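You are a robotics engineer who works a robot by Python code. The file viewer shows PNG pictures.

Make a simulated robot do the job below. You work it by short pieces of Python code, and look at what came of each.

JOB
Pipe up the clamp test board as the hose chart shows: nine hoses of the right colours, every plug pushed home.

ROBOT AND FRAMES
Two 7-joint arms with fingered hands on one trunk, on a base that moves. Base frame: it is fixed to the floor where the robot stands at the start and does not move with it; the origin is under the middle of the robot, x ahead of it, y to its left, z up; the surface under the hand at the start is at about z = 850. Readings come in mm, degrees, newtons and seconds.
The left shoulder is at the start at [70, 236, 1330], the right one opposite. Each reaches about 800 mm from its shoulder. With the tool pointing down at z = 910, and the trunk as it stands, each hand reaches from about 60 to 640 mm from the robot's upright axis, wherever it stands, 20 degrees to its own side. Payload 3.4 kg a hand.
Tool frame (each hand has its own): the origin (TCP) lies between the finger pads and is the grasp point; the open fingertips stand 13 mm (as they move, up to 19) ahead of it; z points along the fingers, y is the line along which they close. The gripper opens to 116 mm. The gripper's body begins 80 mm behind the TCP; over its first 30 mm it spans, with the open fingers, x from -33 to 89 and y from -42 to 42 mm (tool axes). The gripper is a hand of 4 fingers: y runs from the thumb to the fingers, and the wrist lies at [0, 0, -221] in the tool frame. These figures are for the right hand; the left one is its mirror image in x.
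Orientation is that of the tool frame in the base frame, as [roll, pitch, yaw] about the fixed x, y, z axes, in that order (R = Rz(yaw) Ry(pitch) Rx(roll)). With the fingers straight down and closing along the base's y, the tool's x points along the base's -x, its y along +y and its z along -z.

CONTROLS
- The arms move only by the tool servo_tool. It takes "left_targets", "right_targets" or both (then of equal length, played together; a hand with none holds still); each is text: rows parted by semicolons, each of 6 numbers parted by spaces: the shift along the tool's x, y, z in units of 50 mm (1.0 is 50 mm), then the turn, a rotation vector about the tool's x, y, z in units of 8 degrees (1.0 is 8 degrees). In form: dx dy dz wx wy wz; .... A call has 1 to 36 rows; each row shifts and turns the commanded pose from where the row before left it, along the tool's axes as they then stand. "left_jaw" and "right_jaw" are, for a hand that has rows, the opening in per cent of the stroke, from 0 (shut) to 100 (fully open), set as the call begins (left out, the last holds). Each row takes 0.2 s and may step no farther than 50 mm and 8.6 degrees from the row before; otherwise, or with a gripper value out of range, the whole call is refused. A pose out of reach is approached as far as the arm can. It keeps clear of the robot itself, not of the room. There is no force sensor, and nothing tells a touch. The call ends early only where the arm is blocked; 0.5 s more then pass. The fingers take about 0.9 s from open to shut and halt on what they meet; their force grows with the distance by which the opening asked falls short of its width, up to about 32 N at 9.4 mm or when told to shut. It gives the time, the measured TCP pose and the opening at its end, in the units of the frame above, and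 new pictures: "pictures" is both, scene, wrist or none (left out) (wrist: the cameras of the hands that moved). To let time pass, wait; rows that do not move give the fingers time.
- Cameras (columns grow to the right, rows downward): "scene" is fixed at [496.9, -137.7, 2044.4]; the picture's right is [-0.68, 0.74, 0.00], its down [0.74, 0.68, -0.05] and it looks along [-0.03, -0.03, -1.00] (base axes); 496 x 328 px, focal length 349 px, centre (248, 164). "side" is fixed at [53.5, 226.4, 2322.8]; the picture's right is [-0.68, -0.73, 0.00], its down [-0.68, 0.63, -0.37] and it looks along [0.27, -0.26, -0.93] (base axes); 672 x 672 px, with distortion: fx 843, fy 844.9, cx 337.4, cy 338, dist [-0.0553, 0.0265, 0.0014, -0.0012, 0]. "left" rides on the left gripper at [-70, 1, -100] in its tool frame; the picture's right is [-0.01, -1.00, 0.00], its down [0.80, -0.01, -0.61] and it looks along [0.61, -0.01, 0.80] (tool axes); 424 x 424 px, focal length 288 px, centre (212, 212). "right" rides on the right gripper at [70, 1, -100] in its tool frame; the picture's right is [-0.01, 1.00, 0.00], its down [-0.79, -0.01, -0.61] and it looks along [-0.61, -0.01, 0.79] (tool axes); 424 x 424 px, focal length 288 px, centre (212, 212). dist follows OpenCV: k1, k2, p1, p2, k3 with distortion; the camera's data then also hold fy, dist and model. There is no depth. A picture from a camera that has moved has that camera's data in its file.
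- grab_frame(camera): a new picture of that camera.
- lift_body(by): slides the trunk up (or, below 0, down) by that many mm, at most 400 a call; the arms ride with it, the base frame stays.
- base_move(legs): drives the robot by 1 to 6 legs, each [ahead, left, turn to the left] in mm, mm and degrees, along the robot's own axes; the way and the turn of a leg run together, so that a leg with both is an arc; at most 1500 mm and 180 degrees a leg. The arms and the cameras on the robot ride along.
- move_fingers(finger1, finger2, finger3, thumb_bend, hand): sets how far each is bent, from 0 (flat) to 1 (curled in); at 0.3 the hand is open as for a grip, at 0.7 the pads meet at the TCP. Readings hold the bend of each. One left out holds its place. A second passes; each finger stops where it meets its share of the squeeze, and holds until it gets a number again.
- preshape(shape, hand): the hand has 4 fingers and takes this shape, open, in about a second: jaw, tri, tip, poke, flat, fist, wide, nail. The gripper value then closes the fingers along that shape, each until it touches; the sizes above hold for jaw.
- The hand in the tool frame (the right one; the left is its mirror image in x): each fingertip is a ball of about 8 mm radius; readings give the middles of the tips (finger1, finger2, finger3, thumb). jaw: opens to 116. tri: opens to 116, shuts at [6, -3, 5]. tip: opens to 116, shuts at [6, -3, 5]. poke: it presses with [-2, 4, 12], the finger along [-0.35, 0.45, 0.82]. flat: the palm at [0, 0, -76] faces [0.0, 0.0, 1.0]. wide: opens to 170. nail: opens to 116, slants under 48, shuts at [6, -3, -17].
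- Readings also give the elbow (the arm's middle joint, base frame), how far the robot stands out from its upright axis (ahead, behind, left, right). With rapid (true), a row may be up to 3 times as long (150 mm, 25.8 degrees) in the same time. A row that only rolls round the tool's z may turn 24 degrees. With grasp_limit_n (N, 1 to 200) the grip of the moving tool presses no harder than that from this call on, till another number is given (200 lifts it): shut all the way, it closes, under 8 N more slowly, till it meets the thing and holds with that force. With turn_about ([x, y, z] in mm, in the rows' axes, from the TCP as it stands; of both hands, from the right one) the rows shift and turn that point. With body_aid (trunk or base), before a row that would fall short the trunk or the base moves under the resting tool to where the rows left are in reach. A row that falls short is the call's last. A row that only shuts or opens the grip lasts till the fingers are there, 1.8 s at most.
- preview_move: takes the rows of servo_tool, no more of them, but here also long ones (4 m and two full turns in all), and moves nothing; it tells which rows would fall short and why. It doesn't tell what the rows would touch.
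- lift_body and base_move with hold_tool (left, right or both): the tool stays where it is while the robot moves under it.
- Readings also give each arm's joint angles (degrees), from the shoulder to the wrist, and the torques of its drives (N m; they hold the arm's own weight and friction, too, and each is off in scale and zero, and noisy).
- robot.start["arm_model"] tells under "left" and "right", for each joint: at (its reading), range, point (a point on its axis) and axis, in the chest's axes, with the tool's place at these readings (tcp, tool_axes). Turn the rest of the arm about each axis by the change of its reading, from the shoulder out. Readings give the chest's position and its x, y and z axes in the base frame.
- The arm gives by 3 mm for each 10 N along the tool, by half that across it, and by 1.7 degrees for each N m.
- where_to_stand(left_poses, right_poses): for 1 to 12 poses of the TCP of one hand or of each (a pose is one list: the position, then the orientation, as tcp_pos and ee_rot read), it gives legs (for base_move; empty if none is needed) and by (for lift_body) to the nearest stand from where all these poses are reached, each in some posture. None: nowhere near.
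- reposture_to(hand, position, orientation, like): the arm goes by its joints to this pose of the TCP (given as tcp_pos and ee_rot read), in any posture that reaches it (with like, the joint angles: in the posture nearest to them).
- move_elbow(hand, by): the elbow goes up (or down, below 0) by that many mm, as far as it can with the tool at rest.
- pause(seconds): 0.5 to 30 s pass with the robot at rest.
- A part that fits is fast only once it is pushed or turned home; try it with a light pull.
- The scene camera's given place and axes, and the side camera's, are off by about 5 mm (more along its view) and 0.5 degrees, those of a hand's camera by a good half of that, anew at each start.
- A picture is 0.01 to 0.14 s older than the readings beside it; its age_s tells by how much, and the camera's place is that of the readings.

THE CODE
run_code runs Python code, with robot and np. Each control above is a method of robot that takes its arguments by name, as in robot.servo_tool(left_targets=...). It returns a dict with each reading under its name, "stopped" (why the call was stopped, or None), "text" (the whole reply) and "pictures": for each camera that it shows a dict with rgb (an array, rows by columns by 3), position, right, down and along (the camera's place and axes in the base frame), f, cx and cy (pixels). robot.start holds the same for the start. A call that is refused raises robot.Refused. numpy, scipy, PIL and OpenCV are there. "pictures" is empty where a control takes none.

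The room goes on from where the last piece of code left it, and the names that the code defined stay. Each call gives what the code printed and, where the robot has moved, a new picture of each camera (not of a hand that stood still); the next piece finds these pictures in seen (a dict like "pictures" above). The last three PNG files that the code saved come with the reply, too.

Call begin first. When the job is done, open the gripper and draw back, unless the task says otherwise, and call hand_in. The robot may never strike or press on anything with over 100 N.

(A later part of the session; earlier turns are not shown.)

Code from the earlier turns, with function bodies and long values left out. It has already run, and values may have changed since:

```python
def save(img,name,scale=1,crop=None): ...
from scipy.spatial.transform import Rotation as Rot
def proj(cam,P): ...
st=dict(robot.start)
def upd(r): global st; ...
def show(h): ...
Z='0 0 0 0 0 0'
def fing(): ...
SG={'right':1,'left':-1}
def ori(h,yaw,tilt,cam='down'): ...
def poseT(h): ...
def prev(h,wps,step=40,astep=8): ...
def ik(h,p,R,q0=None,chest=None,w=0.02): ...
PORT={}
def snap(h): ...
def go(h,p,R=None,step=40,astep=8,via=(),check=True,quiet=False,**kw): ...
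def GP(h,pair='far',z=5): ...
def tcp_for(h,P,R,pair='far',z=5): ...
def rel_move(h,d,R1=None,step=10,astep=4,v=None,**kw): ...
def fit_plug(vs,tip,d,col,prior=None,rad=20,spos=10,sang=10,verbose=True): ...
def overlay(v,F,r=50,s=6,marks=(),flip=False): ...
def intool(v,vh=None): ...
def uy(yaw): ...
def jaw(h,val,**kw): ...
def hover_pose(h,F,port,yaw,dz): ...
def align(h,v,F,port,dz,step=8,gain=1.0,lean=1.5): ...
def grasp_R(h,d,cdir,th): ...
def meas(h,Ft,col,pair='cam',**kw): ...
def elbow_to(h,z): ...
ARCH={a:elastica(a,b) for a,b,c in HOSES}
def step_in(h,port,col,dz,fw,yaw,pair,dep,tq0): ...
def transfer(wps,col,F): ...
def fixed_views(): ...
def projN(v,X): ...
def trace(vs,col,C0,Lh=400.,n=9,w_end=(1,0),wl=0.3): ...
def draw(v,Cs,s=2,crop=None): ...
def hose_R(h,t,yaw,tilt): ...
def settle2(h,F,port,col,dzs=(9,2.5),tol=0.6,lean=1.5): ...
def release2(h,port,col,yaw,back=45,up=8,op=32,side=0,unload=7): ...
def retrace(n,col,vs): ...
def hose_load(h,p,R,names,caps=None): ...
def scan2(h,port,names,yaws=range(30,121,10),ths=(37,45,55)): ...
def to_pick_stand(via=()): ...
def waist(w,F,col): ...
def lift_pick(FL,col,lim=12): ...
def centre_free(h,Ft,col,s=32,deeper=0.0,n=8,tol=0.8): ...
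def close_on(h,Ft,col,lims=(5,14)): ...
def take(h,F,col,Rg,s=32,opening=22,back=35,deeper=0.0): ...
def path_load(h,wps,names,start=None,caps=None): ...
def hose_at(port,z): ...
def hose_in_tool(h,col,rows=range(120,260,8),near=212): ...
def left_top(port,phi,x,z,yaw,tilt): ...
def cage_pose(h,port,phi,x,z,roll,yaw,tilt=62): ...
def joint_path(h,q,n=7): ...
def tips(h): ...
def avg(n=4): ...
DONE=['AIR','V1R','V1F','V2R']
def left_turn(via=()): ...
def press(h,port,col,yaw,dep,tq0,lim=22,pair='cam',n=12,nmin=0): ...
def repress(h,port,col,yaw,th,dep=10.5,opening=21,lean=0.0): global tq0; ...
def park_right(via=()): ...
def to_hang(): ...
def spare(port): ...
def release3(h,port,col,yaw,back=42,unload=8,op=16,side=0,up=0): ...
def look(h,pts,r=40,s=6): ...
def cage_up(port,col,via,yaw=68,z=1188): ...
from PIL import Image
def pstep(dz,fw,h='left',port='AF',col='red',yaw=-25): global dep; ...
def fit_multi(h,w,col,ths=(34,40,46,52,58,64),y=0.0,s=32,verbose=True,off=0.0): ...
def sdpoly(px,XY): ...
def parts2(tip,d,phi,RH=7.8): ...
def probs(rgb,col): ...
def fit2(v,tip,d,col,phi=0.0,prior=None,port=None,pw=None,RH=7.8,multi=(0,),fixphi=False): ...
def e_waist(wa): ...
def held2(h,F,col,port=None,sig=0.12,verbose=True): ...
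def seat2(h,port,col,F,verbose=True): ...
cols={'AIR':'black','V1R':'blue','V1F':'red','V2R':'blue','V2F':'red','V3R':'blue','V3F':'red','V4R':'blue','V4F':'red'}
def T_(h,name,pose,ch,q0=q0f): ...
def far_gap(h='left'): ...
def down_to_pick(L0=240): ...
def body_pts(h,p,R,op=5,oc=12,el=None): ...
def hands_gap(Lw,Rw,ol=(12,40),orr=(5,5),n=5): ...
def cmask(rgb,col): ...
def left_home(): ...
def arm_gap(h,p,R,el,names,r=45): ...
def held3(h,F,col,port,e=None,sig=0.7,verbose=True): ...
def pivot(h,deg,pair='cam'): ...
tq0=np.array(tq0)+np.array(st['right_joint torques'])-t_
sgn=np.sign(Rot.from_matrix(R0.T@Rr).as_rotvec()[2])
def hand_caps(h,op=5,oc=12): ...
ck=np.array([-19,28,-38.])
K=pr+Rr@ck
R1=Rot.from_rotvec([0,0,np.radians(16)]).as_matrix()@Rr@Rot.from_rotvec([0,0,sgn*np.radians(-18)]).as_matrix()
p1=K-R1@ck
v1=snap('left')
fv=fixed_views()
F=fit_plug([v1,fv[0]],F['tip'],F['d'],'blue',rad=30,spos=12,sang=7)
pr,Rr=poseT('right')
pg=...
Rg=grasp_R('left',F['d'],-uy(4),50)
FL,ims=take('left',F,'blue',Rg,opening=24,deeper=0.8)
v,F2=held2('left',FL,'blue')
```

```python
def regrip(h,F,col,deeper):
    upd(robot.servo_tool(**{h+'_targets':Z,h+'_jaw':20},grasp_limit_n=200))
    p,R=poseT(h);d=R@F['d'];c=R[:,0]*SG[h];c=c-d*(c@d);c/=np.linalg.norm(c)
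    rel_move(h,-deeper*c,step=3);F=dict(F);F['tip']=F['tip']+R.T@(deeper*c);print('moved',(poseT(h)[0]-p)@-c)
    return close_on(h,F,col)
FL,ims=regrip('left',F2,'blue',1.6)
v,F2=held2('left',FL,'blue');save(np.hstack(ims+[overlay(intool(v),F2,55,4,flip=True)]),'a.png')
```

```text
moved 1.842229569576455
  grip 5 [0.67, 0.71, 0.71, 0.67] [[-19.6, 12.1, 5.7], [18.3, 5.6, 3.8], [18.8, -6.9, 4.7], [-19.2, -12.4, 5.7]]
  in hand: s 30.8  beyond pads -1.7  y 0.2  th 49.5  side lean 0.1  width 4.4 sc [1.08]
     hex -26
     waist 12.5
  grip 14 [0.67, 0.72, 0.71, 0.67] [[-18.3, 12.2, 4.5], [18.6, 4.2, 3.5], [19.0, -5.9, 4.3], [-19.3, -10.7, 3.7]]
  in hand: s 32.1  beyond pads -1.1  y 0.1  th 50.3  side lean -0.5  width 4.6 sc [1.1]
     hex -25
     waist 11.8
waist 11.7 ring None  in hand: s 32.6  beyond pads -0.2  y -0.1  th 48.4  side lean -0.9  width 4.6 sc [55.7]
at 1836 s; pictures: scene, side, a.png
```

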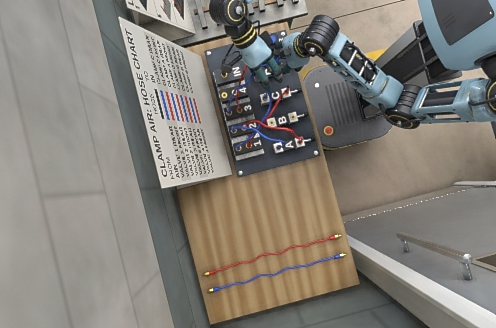

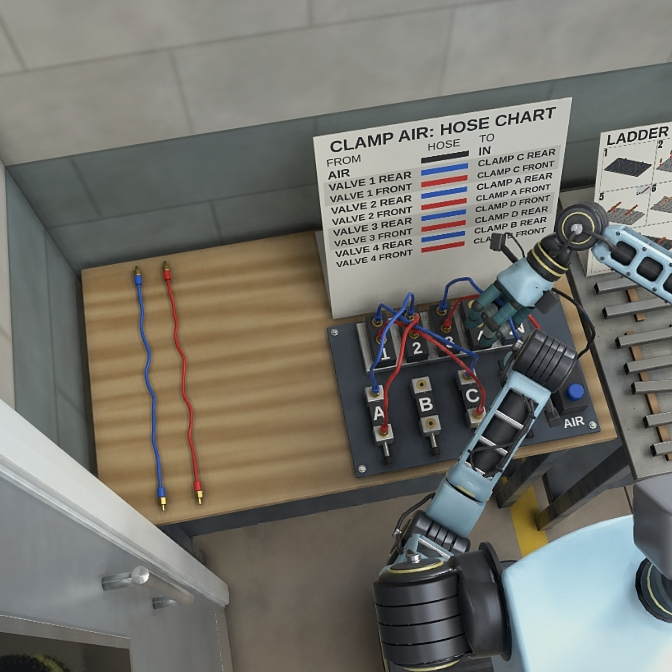

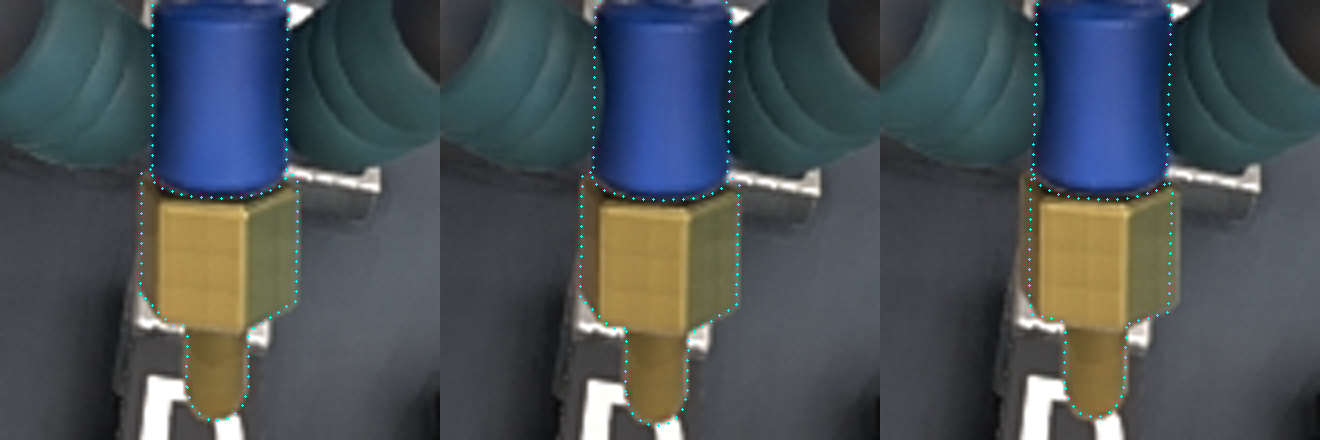

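```python
FL['d']=(FL['d']+F2['d'])/np.linalg.norm(FL['d']+F2['d']);FL['tip']=(FL['tip']+F2['tip'])/2
pl,Rl=poseT('left');ph,Rh=hover_pose('left',FL,'DF',12,30)
def mix(A,B,t): return A[0]+(B[0]-A[0])*t,A[1]@Rot.from_rotvec(Rot.from_matrix(A[1].T@B[1]).as_rotvec()*t).as_matrix()
p1,R1=mix((pl,Rl),(ph,Rh),0.45);p1=pl+[-6,-4,-22]
go('left',p1,R1,step=6,astep=3);v,F2=held2('left',FL,'blue')
pr,Rr=poseT('right');hd=Rr[:,2]*[1,1,0];hd/=np.linalg.norm(hd)
print(path_load('right',[(pr,Rr),(pr-35*hd+[0,0,4],Rr),(pr-75*hd+[0,0,22],Rr)],DONE,caps=hand_caps('right',42,42)))
upd(robot.servo_tool(right_targets=Z,right_jaw=58,grasp_limit_n=200));upd(robot.pause(seconds=1))
v,F2=held2('left',FL,'blue');vr=snap('right');Image.fromarray(vr['rgb']).resize((848,848),Image.BICUBIC).save('a.png')
```

```text
waist 11.8 ring None  in hand: s 32.2  beyond pads -0.3  y 0.3  th 52.3  side lean -0.2  width 4.6 sc [109.6]
['F 0.0  cap0 z0 | gap 10 chart 168', 'F 0.1 V3F cap1 z1094 | gap -4 chart 154', 'F 0.1 V3F cap1 z1094 | gap -4 chart 144']
waist 11.6 ring None  in hand: s 32.6  beyond pads -0.1  y 0.2  th 51.5  side lean -0.3  width 4.6 sc [116.5]
at 1843 s; pictures: scene, right, left, side, a.png
```

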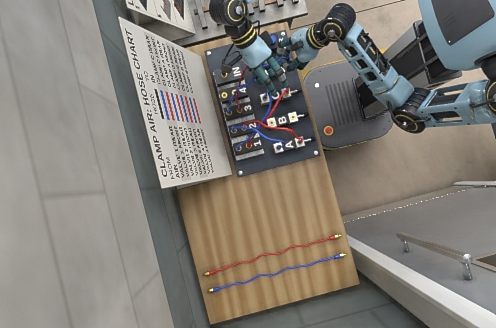

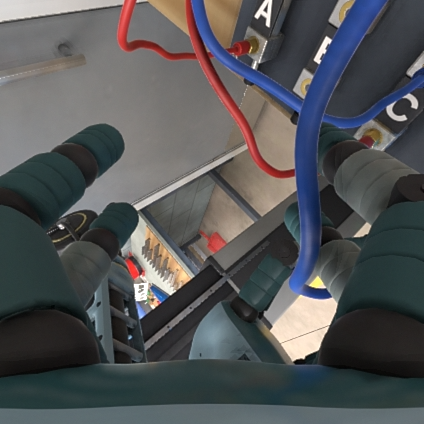

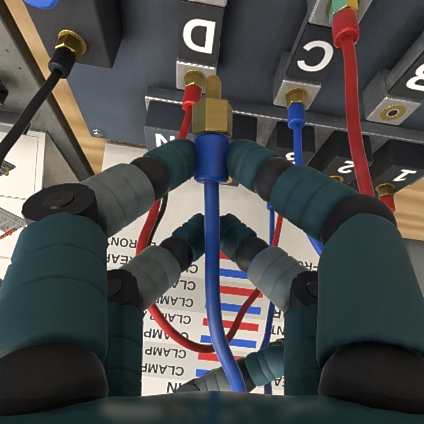

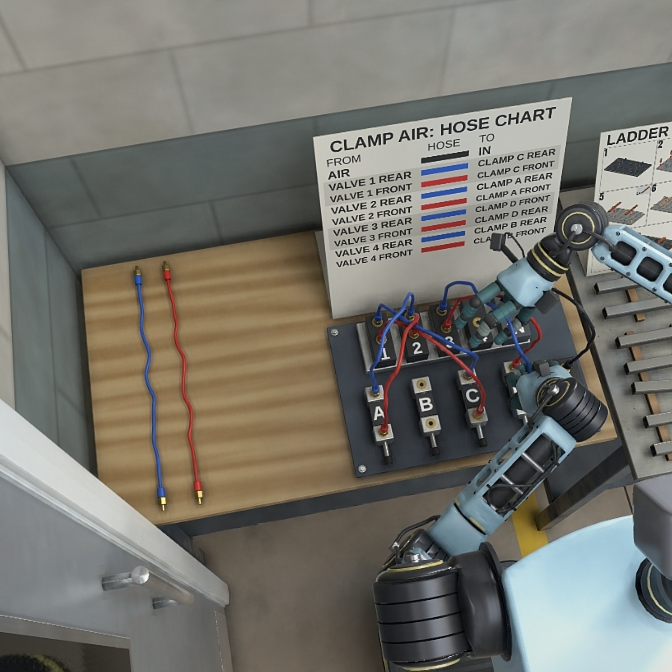

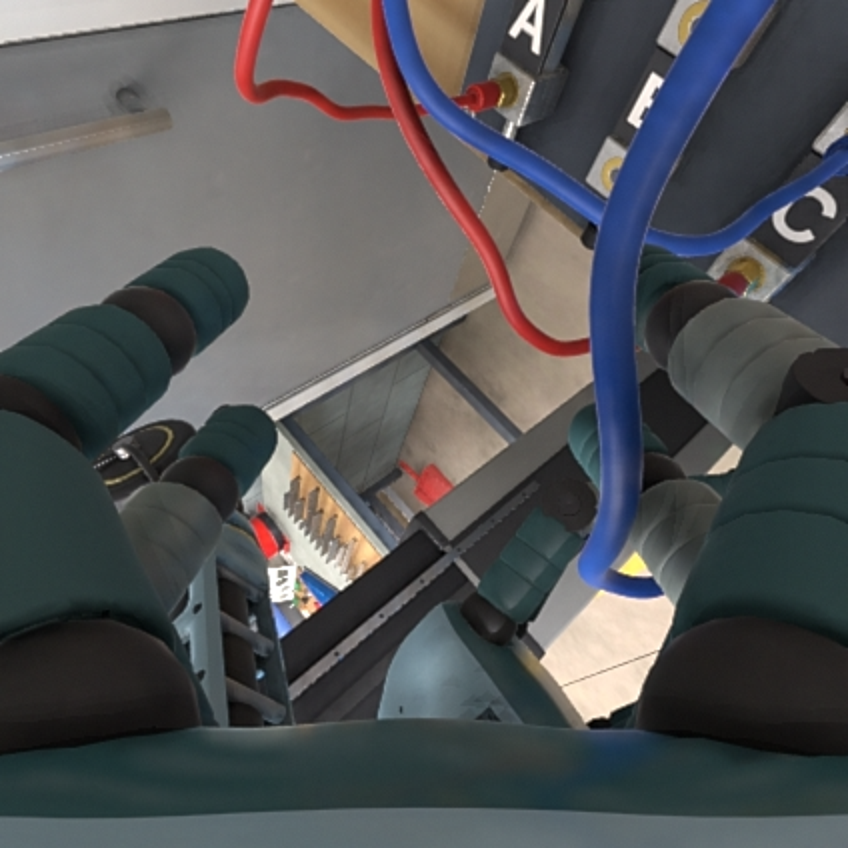

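```python
pr,Rr=poseT('right');wps=[(pr-25*Rr[:,2]+7*Rr[:,1],Rr),(pr-58*Rr[:,2]+12*Rr[:,1],Rr),(pr-95*Rr[:,2]+5*Rr[:,1],Rr)]
print(path_load('right',wps,DONE,caps=hand_caps('right',42,42)))
go('right',*wps[-1],via=wps[:-1],step=8);v,F2=held2('left',FL,'blue')
```

```text
['F 0.0  cap0 z0 | gap 7 chart 163', 'F 0.0  cap0 z0 | gap 10 chart 159', 'F 0.0  cap0 z0 | gap 24 chart 159']
waist 11.8 ring None  in hand: s 32.5  beyond pads -0.4  y 0.3  th 51.3  side lean 0.1  width 4.6 sc [114.3]
at 1846 s; pictures: scene, right, side
```

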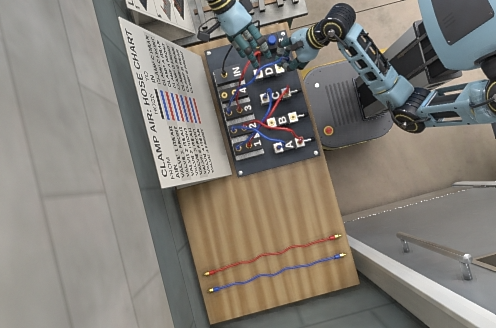

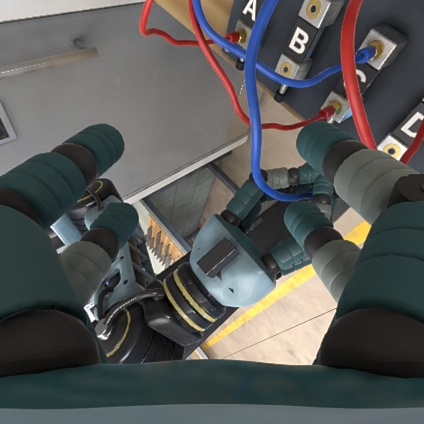

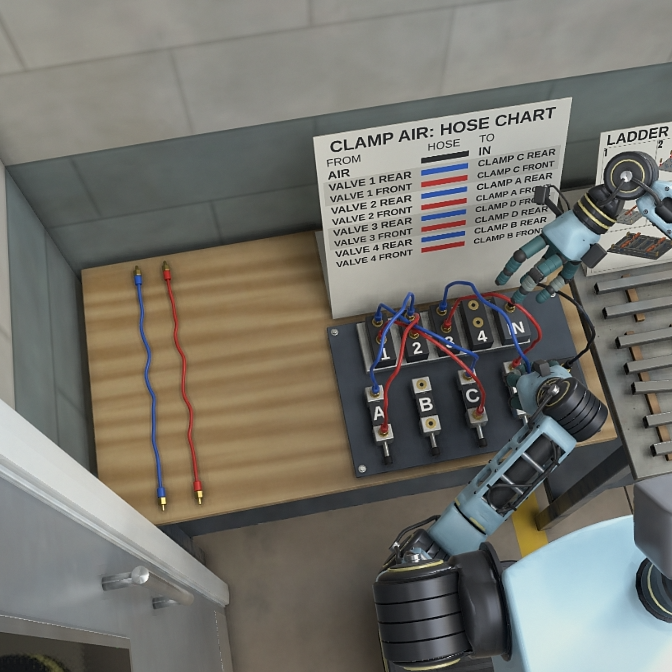

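```python
FL['d']=(FL['d']+F2['d'])/np.linalg.norm(FL['d']+F2['d']);FL['tip']=(FL['tip']+F2['tip'])/2
go('left',*hover_pose('left',FL,'DF',12,45),step=8,astep=3);v,F2=held2('left',FL,'blue','DF')
w,FL=meas('left',F2,'blue',sang=3)
go('left',*hover_pose('left',FL,'DF',12,14),step=8,astep=3);v,F2=held2('left',FL,'blue','DF');w,FL=meas('left',FL,'blue',sang=3)
save(np.hstack([overlay(intool(w),FL,60,5,flip=True),overlay(intool(v),F2,60,5,[proj(v,PORT['DF'])],flip=True)]),'a.png');show('left')
```

```text
waist 11.7 ring None  in hand: s 32.3  beyond pads 0.1  y 0.4  th 51.0  side lean 0.1  width 4.6 sc [85.3]
     tip-port [-0.4 -1.2 44.7] lean [-0.2 -0.5]
  in hand: s 31.9  beyond pads -0.6  y 0.0  th 52.6  side lean -0.2  width 4.6 sc [1.19]
     hex -25
waist 11.6 ring [-0.   0.5]  in hand: s 32.3  beyond pads 0.1  y 0.4  th 51.5  side lean 0.2  width 4.6 sc [165.7]
     tip-port [ 0.  -0.9 14. ] lean [1.  0.1]
  in hand: s 31.9  beyond pads -0.7  y -0.1  th 53.4  side lean -0.3  width 4.6 sc [1.18]
     hex -25
left T [ 307.2 -174.8  958.1] x [0.6, 0.13, 0.79] z [0.78, 0.17, -0.61] w 4.6 q [12.9, -6.0, -71.0, 76.0, -42.5, -81.7, -1.2] elb [  27.    69.9 1144.5]
at 1850 s; pictures: scene, left, side, a.png
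```

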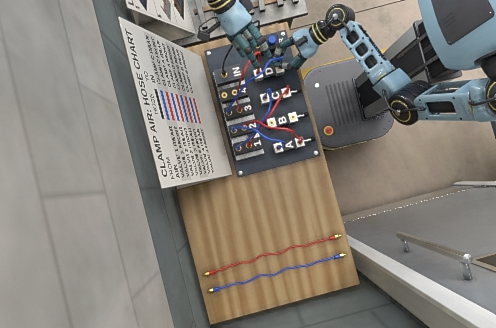

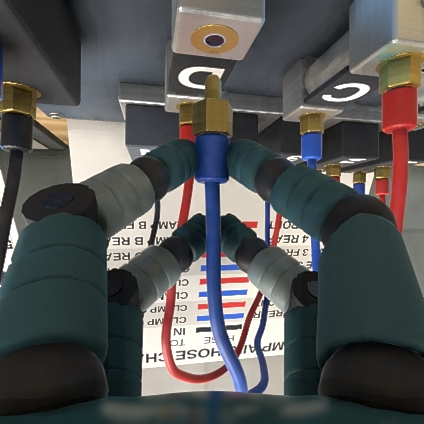

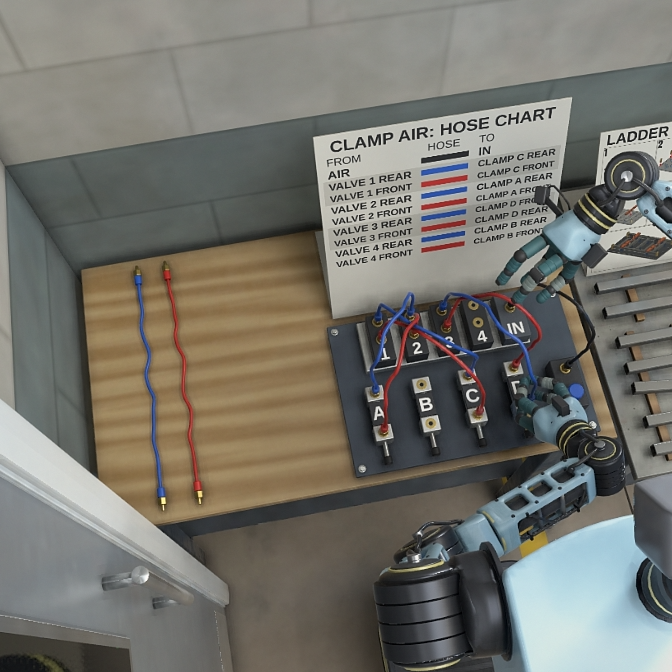

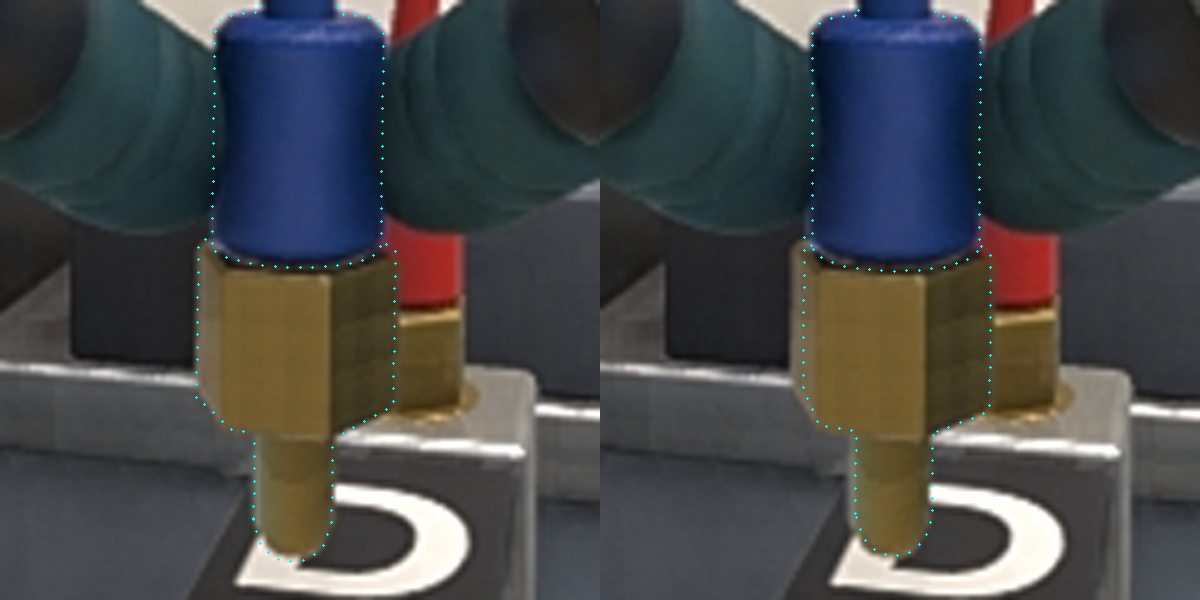

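```python
def feed(h,F,port,col,yaw,e,lean=2.0):
    global tq0
    v,F=held3(h,F,col,port,e=e)
    for dz in (6,2.5,2.5):
        align(h,v,F,port,dz,gain=0.8,lean=lean);v,F=held3(h,F,col,port,e=e);assert F['sc'][0]>0.5
        if dz<3 and np.linalg.norm((F['wt']-PORT[port])[:2])<0.9: break
    ims=[overlay(intool(v),F,55,4,[proj(v,PORT[port])],flip=True)]
    tq0=st[h+'_joint torques'];dep=-(F['wt']-PORT[port])[2]
    for i in range(4):
        dep,o,f,im=step_in(h,port,col,3.0,0,yaw,'cam',dep,tq0);ims.append(im)
        if f[2]>9: break
    return F,dep,ims
FL,dep,ims=feed('left',FL,'DF','blue',12,-0.6);save(np.hstack(ims[:1]+ims[-3:]),'a.png')
```

```text
ring [-0.   0.5] tip-port [-2.  -0.8 14.4] lean [-1.3  0.1]  in hand: s 32.0  beyond pads -0.5  y -0.1  th 53.8  side lean -0.2  width 4.6 sc [1.18]
ring [-0.9 -0.1] tip-port [ 0.3 -0.3  6.1] lean [-2.4 -0.2]  in hand: s 31.9  beyond pads -0.6  y 0.0  th 54.8  side lean -0.2  width 4.6 sc [1.18]
ring [-0.5  0.1] tip-port [ 2.2 -0.7  2.7] lean [1.8 0.1]  in hand: s 31.9  beyond pads -0.2  y 0.0  th 53.0  side lean -0.1  width 4.6 sc [1.25]
ring [-0.9 -0.2] tip-port [0.7 0.2 2.9] lean [1.6 0. ]  in hand: s 31.9  beyond pads -0.2  y 0.0  th 53.2  side lean -0.1  width 4.6 sc [1.23]
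  depth -0.2 F [-2.   1.5  1.7] gap 22.8   in hand: s 32.1  beyond pads 1.0  y 0.3  th 54.3  side lean 0.2  width 4.6 sc []
  depth 3.0 F [-1.8  0.4  2.6] gap 22.8   in hand: s 31.5  beyond pads -1.3  y 0.0  th 55.5  side lean -0.2  width 4.6 sc []
  depth 4.2 F [-2.4  0.6  6. ] gap 22.8   in hand: s 31.5  beyond pads 0.4  y 0.1  th 54.5  side lean -0.0  width 4.6 sc []
  depth 5.5 F [-3.3  2.2  8.8] gap 23.0   in hand: s 32.0  beyond pads 1.8  y -0.3  th 53.8  side lean -0.7  width 4.6 sc []
at 1855 s; pictures: scene, left, side, a.png
```

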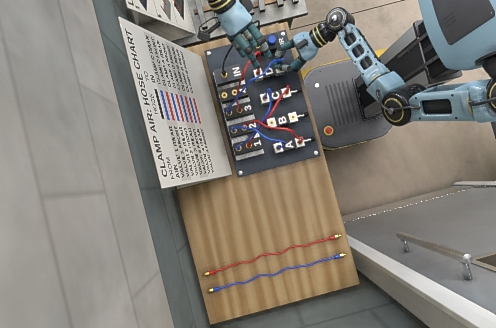

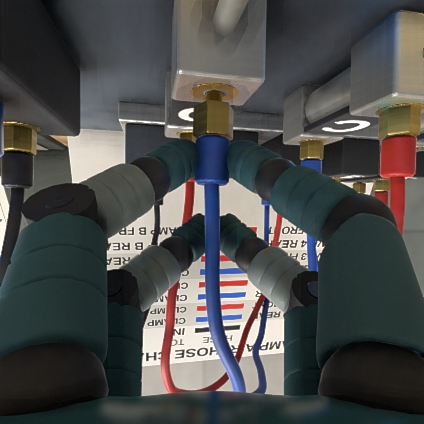

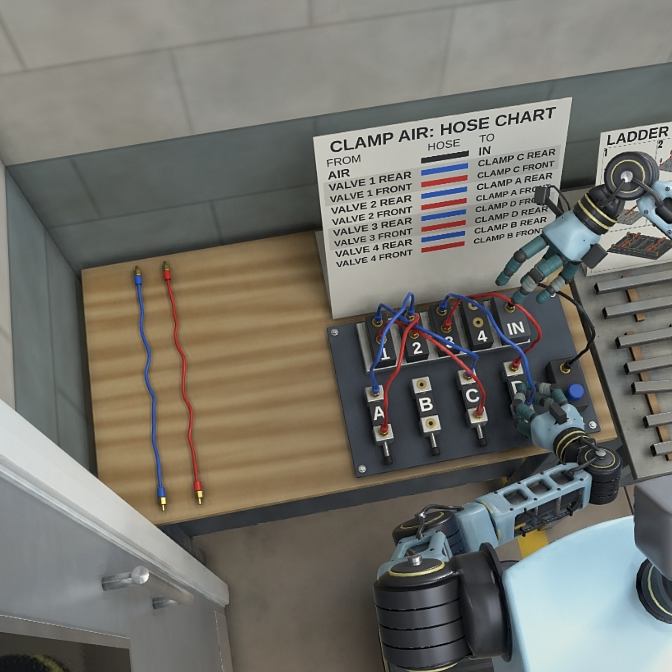

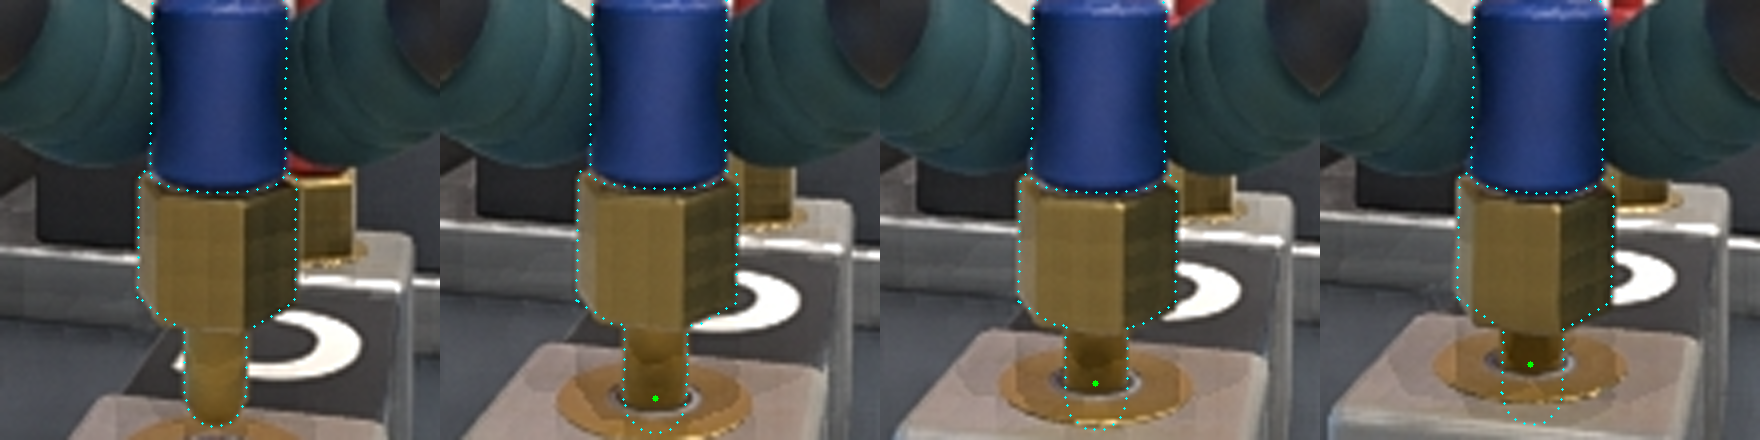

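```python
dep,ims=press('left','DF','blue',12,dep,tq0);save(np.hstack(ims[-3:]),'a.png')
```

```text
depth 6.7 F [-3.2  2.  12.8] gap 21.8   in hand: s 31.2  beyond pads 0.7  y -0.5  th 54.0  side lean -1.1  width 5.1 sc []
  depth 10.2 F [-2.5  0.  11.3] gap 21.8   in hand: s 31.0  beyond pads 0.8  y 0.3  th 54.6  side lean -0.3  width 5.2 sc []
  depth 11.5 F [-3.   1.4 13.4] gap 21.8   in hand: s 30.8  beyond pads 0.1  y 0.3  th 54.6  side lean -0.3  width 5.2 sc []
  depth 11.6 F [-1.7  1.9 18.8] gap 21.8   in hand: s 30.3  beyond pads -0.2  y -0.4  th 55.1  side lean -0.8  width 4.9 sc []
at 1860 s; pictures: scene, left, side, a.png
```

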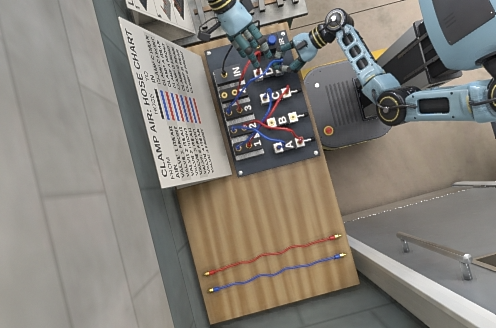

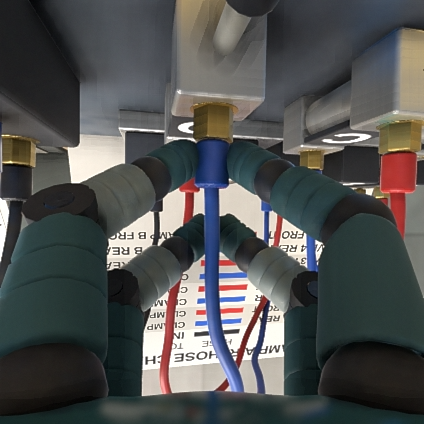

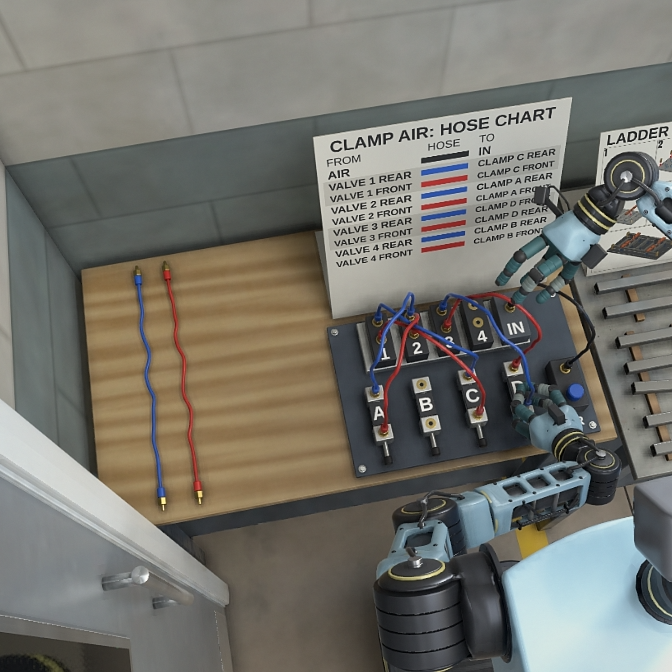

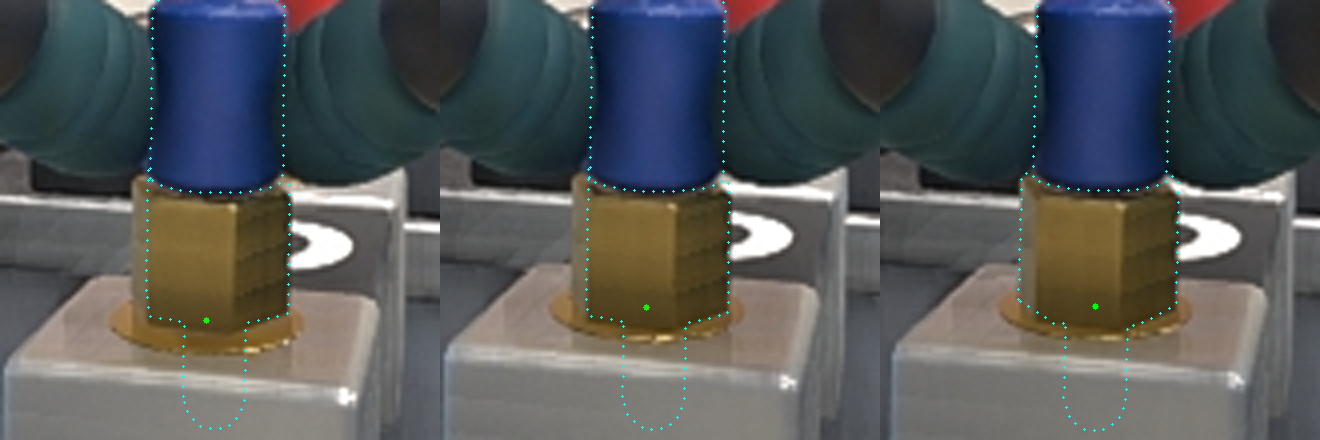

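```python
dep,o,f,im=step_in('left','DF','blue',1.5,0,12,'cam',dep,tq0)
release3('left','DF','blue',12,back=45,unload=7,op=20);DONE.append('V3R')
jaw('left',55);ims=look('left',[('DF','blue'),('CF','red'),('AIR','black')],r=38,s=7);save(np.hstack(ims),'a.png')
va=snap('left');vb=snap('right')
go('left',[215,-175,1050],ori('left',5,52),step=20);vd=snap('left')
go('right',[450,-290,1235],ori('right',95,32),step=20);vc=snap('right');fv=fixed_views();vs=[va,vb,vc,vd]+list(fv)
for n in ['V3R','V3F']:
    C=retrace(n,cols[n],vs);print(n,C[C[:,2].argmax()])
Cs=[ARCH[n] for n in ['V3F','V3R','AIR']]
save(np.hstack([draw(vc,Cs,2),draw(vd,Cs,2)]),'b.png');save(draw(fv[0],Cs,4,crop=(350,250,620,470)),'c.png')
```

```text
depth 11.4 F [-3.1  4.1 22.6] gap 22.7   in hand: s 30.0  beyond pads 0.9  y 0.4  th 54.9  side lean -0.1  width 5.0 sc []
  open [[-19.4, 20.2, 5.7], [18.9, 19.1, 5.1], [18.3, -19.3, 3.4], [-18.4, -18.9, 4.3]]
  jaw 55 62.4 [0.49, 0.49, 0.48, 0.48] [[-19.3, 38.5, 5.8], [19.5, 38.8, 4.9], [18.7, -40.5, 3.8], [-18.4, -39.9, 4.4]]
  (no ring)
DF 12.0
  (no ring)
CF 12.3
  (no ring)
AIR 8.7
V3R [ 397.4 -114.4 1069.1]
V3F [ 422.9 -141.6 1094.3]
at 1870 s; pictures: scene, right, left, side, a.png, b.png, c.png
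```

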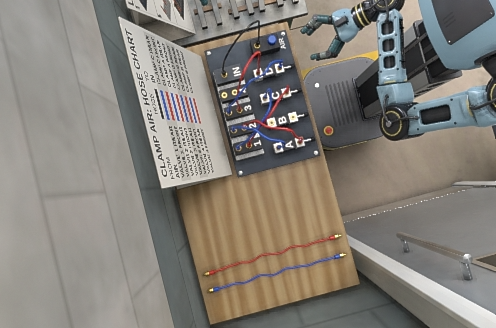

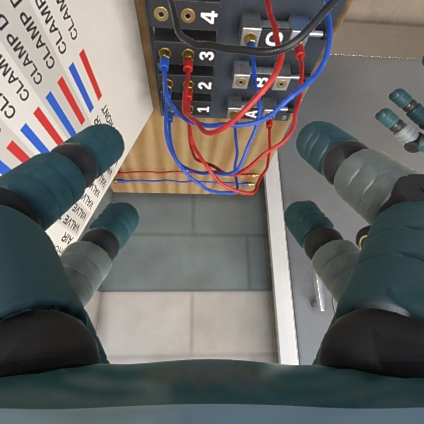

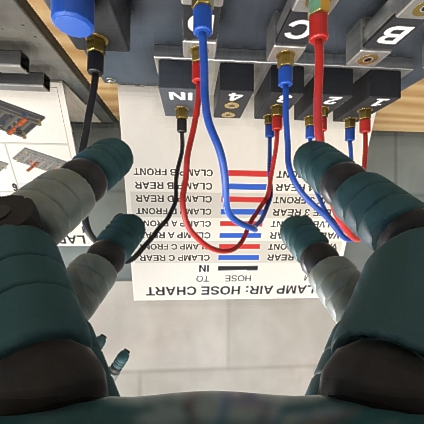

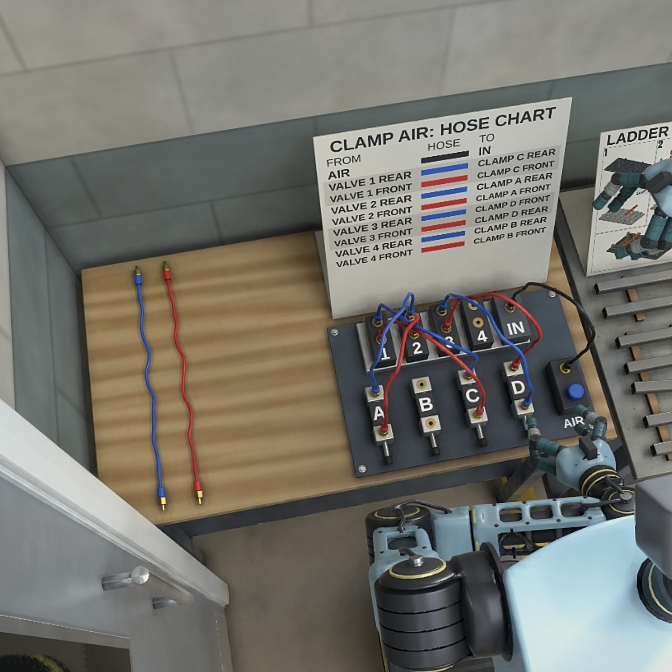

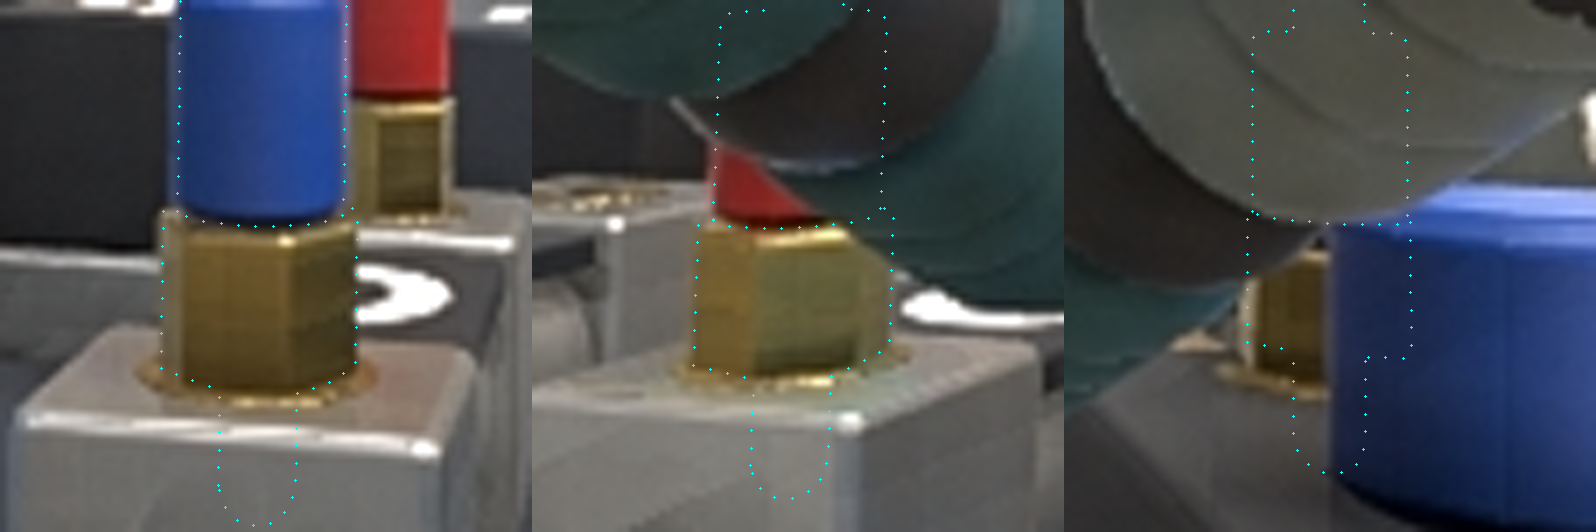

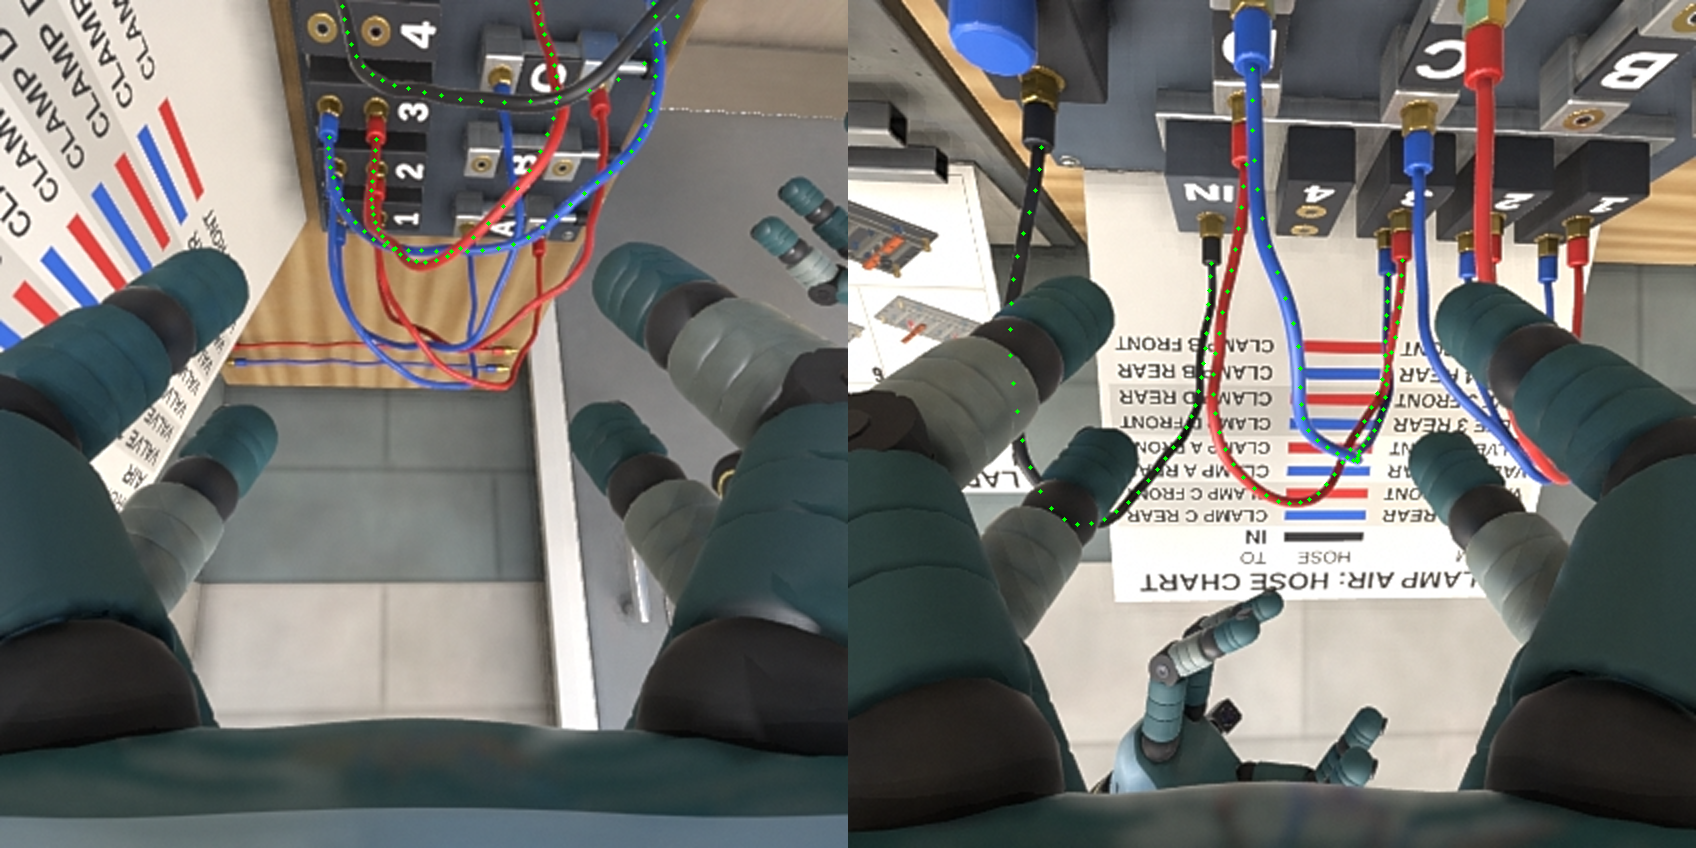

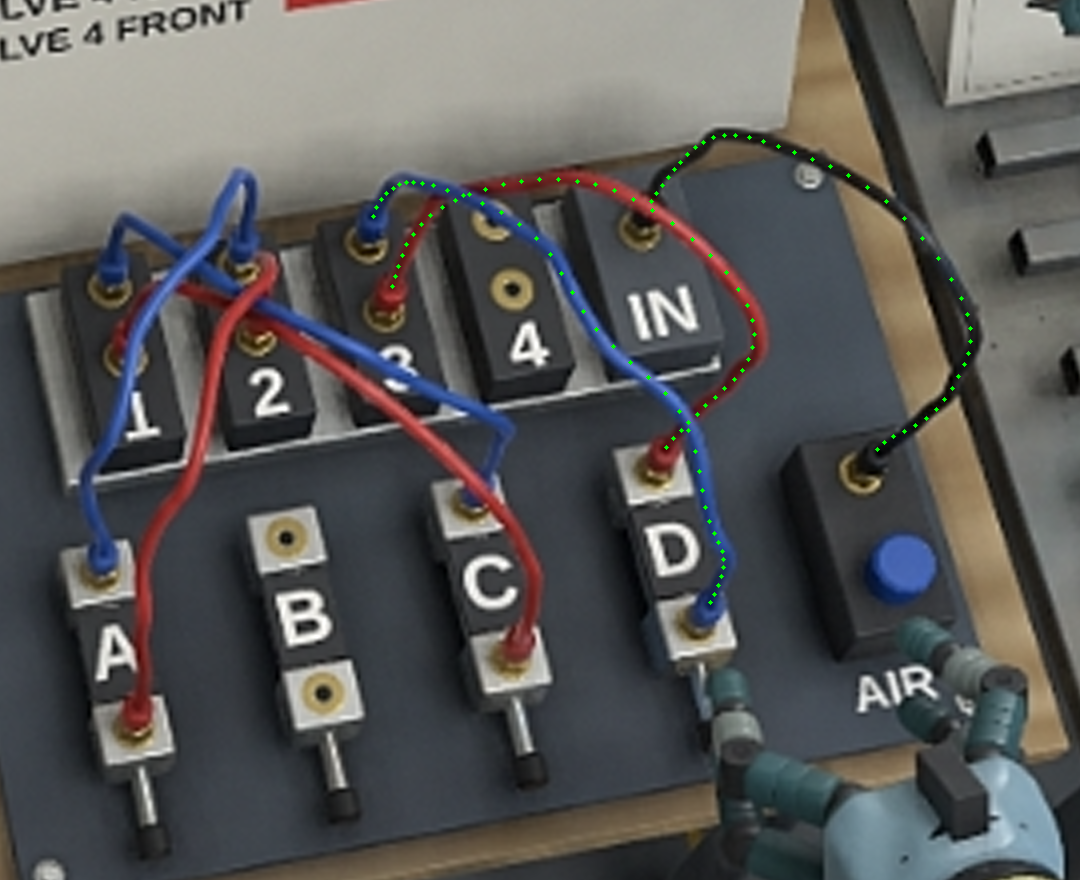

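```python
def scan3(h,port,names,yaws,ths):
    print(port,h,[n for n in names if n in('V4R','V4F')])
    for th in ths:
        row=[]
        for y in yaws:
            R=ori(h,y,th);p=tcp_for(h,PORT[port]+[0,0,20],R,'cam',4)
            w1,m1,ch=hose_load(h,p,R,names);w2,m2,_=hose_load(h,p,R,names,hand_caps(h,13,16))
            row.append('%d:%.1f%s/%.1f(%d)%s'%(y,min(w1[0],9),w1[1],min(w2[0],9),m1,'C' if ch<8 else ''))
        print('  th',th,' '.join(row))
scan3('right','V4R',DONE,range(35,126,10),(30,37,45))
scan3('right','V4F',DONE+['V4R'],range(35,71,5),(45,50,55,60))
scan3('right','V4F',DONE,range(45,126,10),(30,37))
scan3('right','V4R',DONE+['V4F'],range(100,121,5),(42,47,52))
for h,ys in (('left',range(-45,46,15)),):
    scan3(h,'BR',DONE,ys,(37,45,55));scan3(h,'BF',DONE+['V4R'],ys,(37,45,55))
```

```text
V4R right []
  th 30 35:0.1V3F/0.1(-9) 45:0.1AIR/0.1(-1) 55:0.1AIR/0.1(-4) 65:0.2AIR/0.2(-8) 75:0.1AIR/0.1(-4) 85:0.1AIR/0.1(-1) 95:0.1AIR/0.1(-1) 105:0.0/0.0(2) 115:0.0/0.0(5) 125:0.0/0.0(8)
  th 37 35:0.2V3F/0.2(-13) 45:0.3AIR/0.3(-11) 55:0.4AIR/0.4(-21) 65:0.4AIR/0.4(-23) 75:0.4AIR/0.4(-19) 85:0.3AIR/0.3(-14) 95:0.3AIR/0.3(-11) 105:0.2AIR/0.2(-3) 115:0.1AIR/0.1(0) 125:0.0/0.0(5)C
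  th 45 35:0.8AIR/0.9(-17) 45:0.9AIR/0.9(-28) 55:0.8AIR/0.8(-38) 65:0.6AIR/0.6(-38) 75:0.6AIR/0.6(-30) 85:0.7AIR/0.7(-25) 95:0.7AIR/0.7(-17) 105:0.9AIR/0.9(-10) 115:0.8AIR/0.9(-3) 125:0.0/0.1(2)C
V4F right ['V4R']
  th 45 35:1.1V4R/9.0(-38) 40:1.2V4R/9.0(-30) 45:1.1V4R/5.9(-21) 50:0.9V4R/4.4(-26) 55:0.9V4R/3.8(-37) 60:0.9V4R/3.2(-35) 65:0.9V4R/2.8(-29) 70:1.0AIR/2.3(-26)
  th 50 35:0.6V3F/9.0(-39) 40:0.4V3F/5.1(-29) 45:0.3V3F/3.6(-20) 50:0.4AIR/2.3(-34) 55:0.4AIR/2.4(-34) 60:1.3AIR/2.4(-21) 65:2.3AIR/2.9(-13) 70:2.5AIR/2.7(-13)
  th 55 35:0.6V3F/3.6(-37) 40:0.5V3F/2.7(-28) 45:0.3V3F/1.4(-20) 50:0.4AIR/1.1(-36) 55:0.4AIR/4.3(-30) 60:4.9AIR/9.0(-15) 65:8.7AIR/9.0(-5) 70:8.8AIR/9.0(-10)
  th 60 35:0.7V3F/0.8(-36) 40:0.5V3F/0.7(-26) 45:0.5V3F/0.5(-19) 50:0.5AIR/3.8(-34) 55:1.9AIR/9.0(-31) 60:9.0AIR/9.0(-15) 65:9.0AIR/9.0(-5) 70:9.0AIR/9.0(-9)
V4F right []
  th 30 45:0.3V3F/0.3(-21) 55:0.1V3F/0.1(-9) 65:0.1AIR/0.1(-7) 75:0.2AIR/0.2(-12) 85:0.2AIR/0.2(-14) 95:0.2AIR/0.2(-12) 105:0.2AIR/0.2(-8) 115:0.2AIR/0.2(-6) 125:0.1AIR/0.1(-5)
  th 37 45:0.3V3F/0.3(-22) 55:0.2AIR/0.2(-17) 65:0.3AIR/0.3(-27) 75:0.4AIR/0.4(-31) 85:0.5AIR/0.5(-32) 95:0.5AIR/0.5(-28) 105:0.4AIR/0.4(-20) 115:0.4AIR/0.4(-19) 125:0.4AIR/0.4(-12)
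V4R right ['V4F']
  th 42 100:0.9V4F/8.4(-11) 105:0.9V4F/1.8(-8) 110:0.8V4F/2.1(-5) 115:0.8V4F/2.6(-2) 120:0.8V4F/3.2(-1)C
  th 47 100:0.9AIR/1.5(-12) 105:1.2AIR/1.7(-11) 110:1.4AIR/1.7(-7) 115:1.2AIR/2.1(-3) 120:0.7AIR/2.4(0)C
  th 52 100:1.7AIR/1.7(-11) 105:2.8AIR/2.8(-12) 110:3.8AIR/4.0(-8) 115:3.9AIR/4.9(-5)C 120:2.8AIR/4.5(-1)C
BR left []
  th 37 -45:1.2V2F/1.2(-17) -30:0.0/0.0(3) -15:0.0/0.0(20) 0:0.0/0.0(17) 15:0.0/0.0(4) 30:0.2V1F/0.2(-13) 45:1.2V1F/1.2(-32)
  th 45 -45:5.2V2F/5.2(-19) -30:0.0/0.0(4) -15:0.0/0.0(19) 0:0.0/0.0(24) 15:0.0/0.0(11) 30:0.2V1F/0.2(-9) 45:5.7V1F/5.7(-32)
  th 55 -45:9.0V2F/9.0(-24) -30:0.3V2F/0.3(-5) -15:0.0/0.0(15) 0:0.0/0.0(31) 15:0.0/0.0(12) 30:0.3V1F/0.3(-5) 45:9.0V1F/9.0(-30)
BF left ['V4R']
  th 37 -45:0.0/0.0(14) -30:0.0/0.0(21) -15:0.0/0.0(27) 0:0.0/0.0(29) 15:0.0/0.0(29) 30:0.0/0.0(25) 45:0.0/0.0(14)
  th 45 -45:0.0/0.0(11) -30:0.0/0.0(20) -15:0.0/0.0(28) 0:0.0/0.0(33) 15:0.0/0.0(30) 30:0.0/0.0(24) 45:0.0/0.0(15)
  th 55 -45:0.0/0.0(10) -30:0.0/0.0(20) -15:0.0/0.0(29) 0:0.0/0.0(35) 15:0.0/0.0(29) 30:0.0/0.0(21) 45:0.0/0.0(13)
at 1870 s; pictures: none, as the robot has not moved
```

```python
go('right',[470,-410,1210],ori('right',40,48),step=30,right_jaw=38);elbow_to('right',1215);show('right')
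show('left');left_home();left_turn()
```

```text
right T [ 469.6 -410.1 1207.9] x [-0.51, -0.43, -0.75] z [0.57, 0.48, -0.67] w 44.5 q [24.6, 37.0, 1.6, 97.7, -114.5, 80.6, 59.0] elb [  69.7 -510.2 1217.4]
left T [ 215.2 -176.2 1049.1] x [0.61, 0.05, 0.79] z [0.79, 0.07, -0.62] w 62.7 q [24.3, 3.2, -92.4, 106.2, -28.8, -106.8, -0.8] elb [  72.   110.6 1155.3]
left T [ 288.6  -68.2 1163.5] x [0.28, -0.13, 0.95] z [0.86, -0.4, -0.31] w 62.9 q [-7.0, 39.8, -48.3, 142.2, -30.1, -50.0, -38.8] elb [ -47.2  287.1 1180.9]
Traceback (most recent call last):
  File "code299", line 2, in <module>
    show('left');left_home();left_turn()
                 ~~~~~~~~~^^
  File "code263", line 4, in left_home
    go('left',*wps_home[2],step=25);elbow_to('left',1160);show('left')
    ~~^^^^^^^^^^^^^^^^^^^^^^^^^^^^^
  File "code20", line 7, in go
    if worst>350: raise RuntimeError('elbow near door %.0f'%worst)
                  ^^^^^^^^^^^^^^^^^^^^^^^^^^^^^^^^^^^^^^^^^^^^^^^^
RuntimeError: elbow near door 360
at 1880 s; pictures: scene, right, left, side
```

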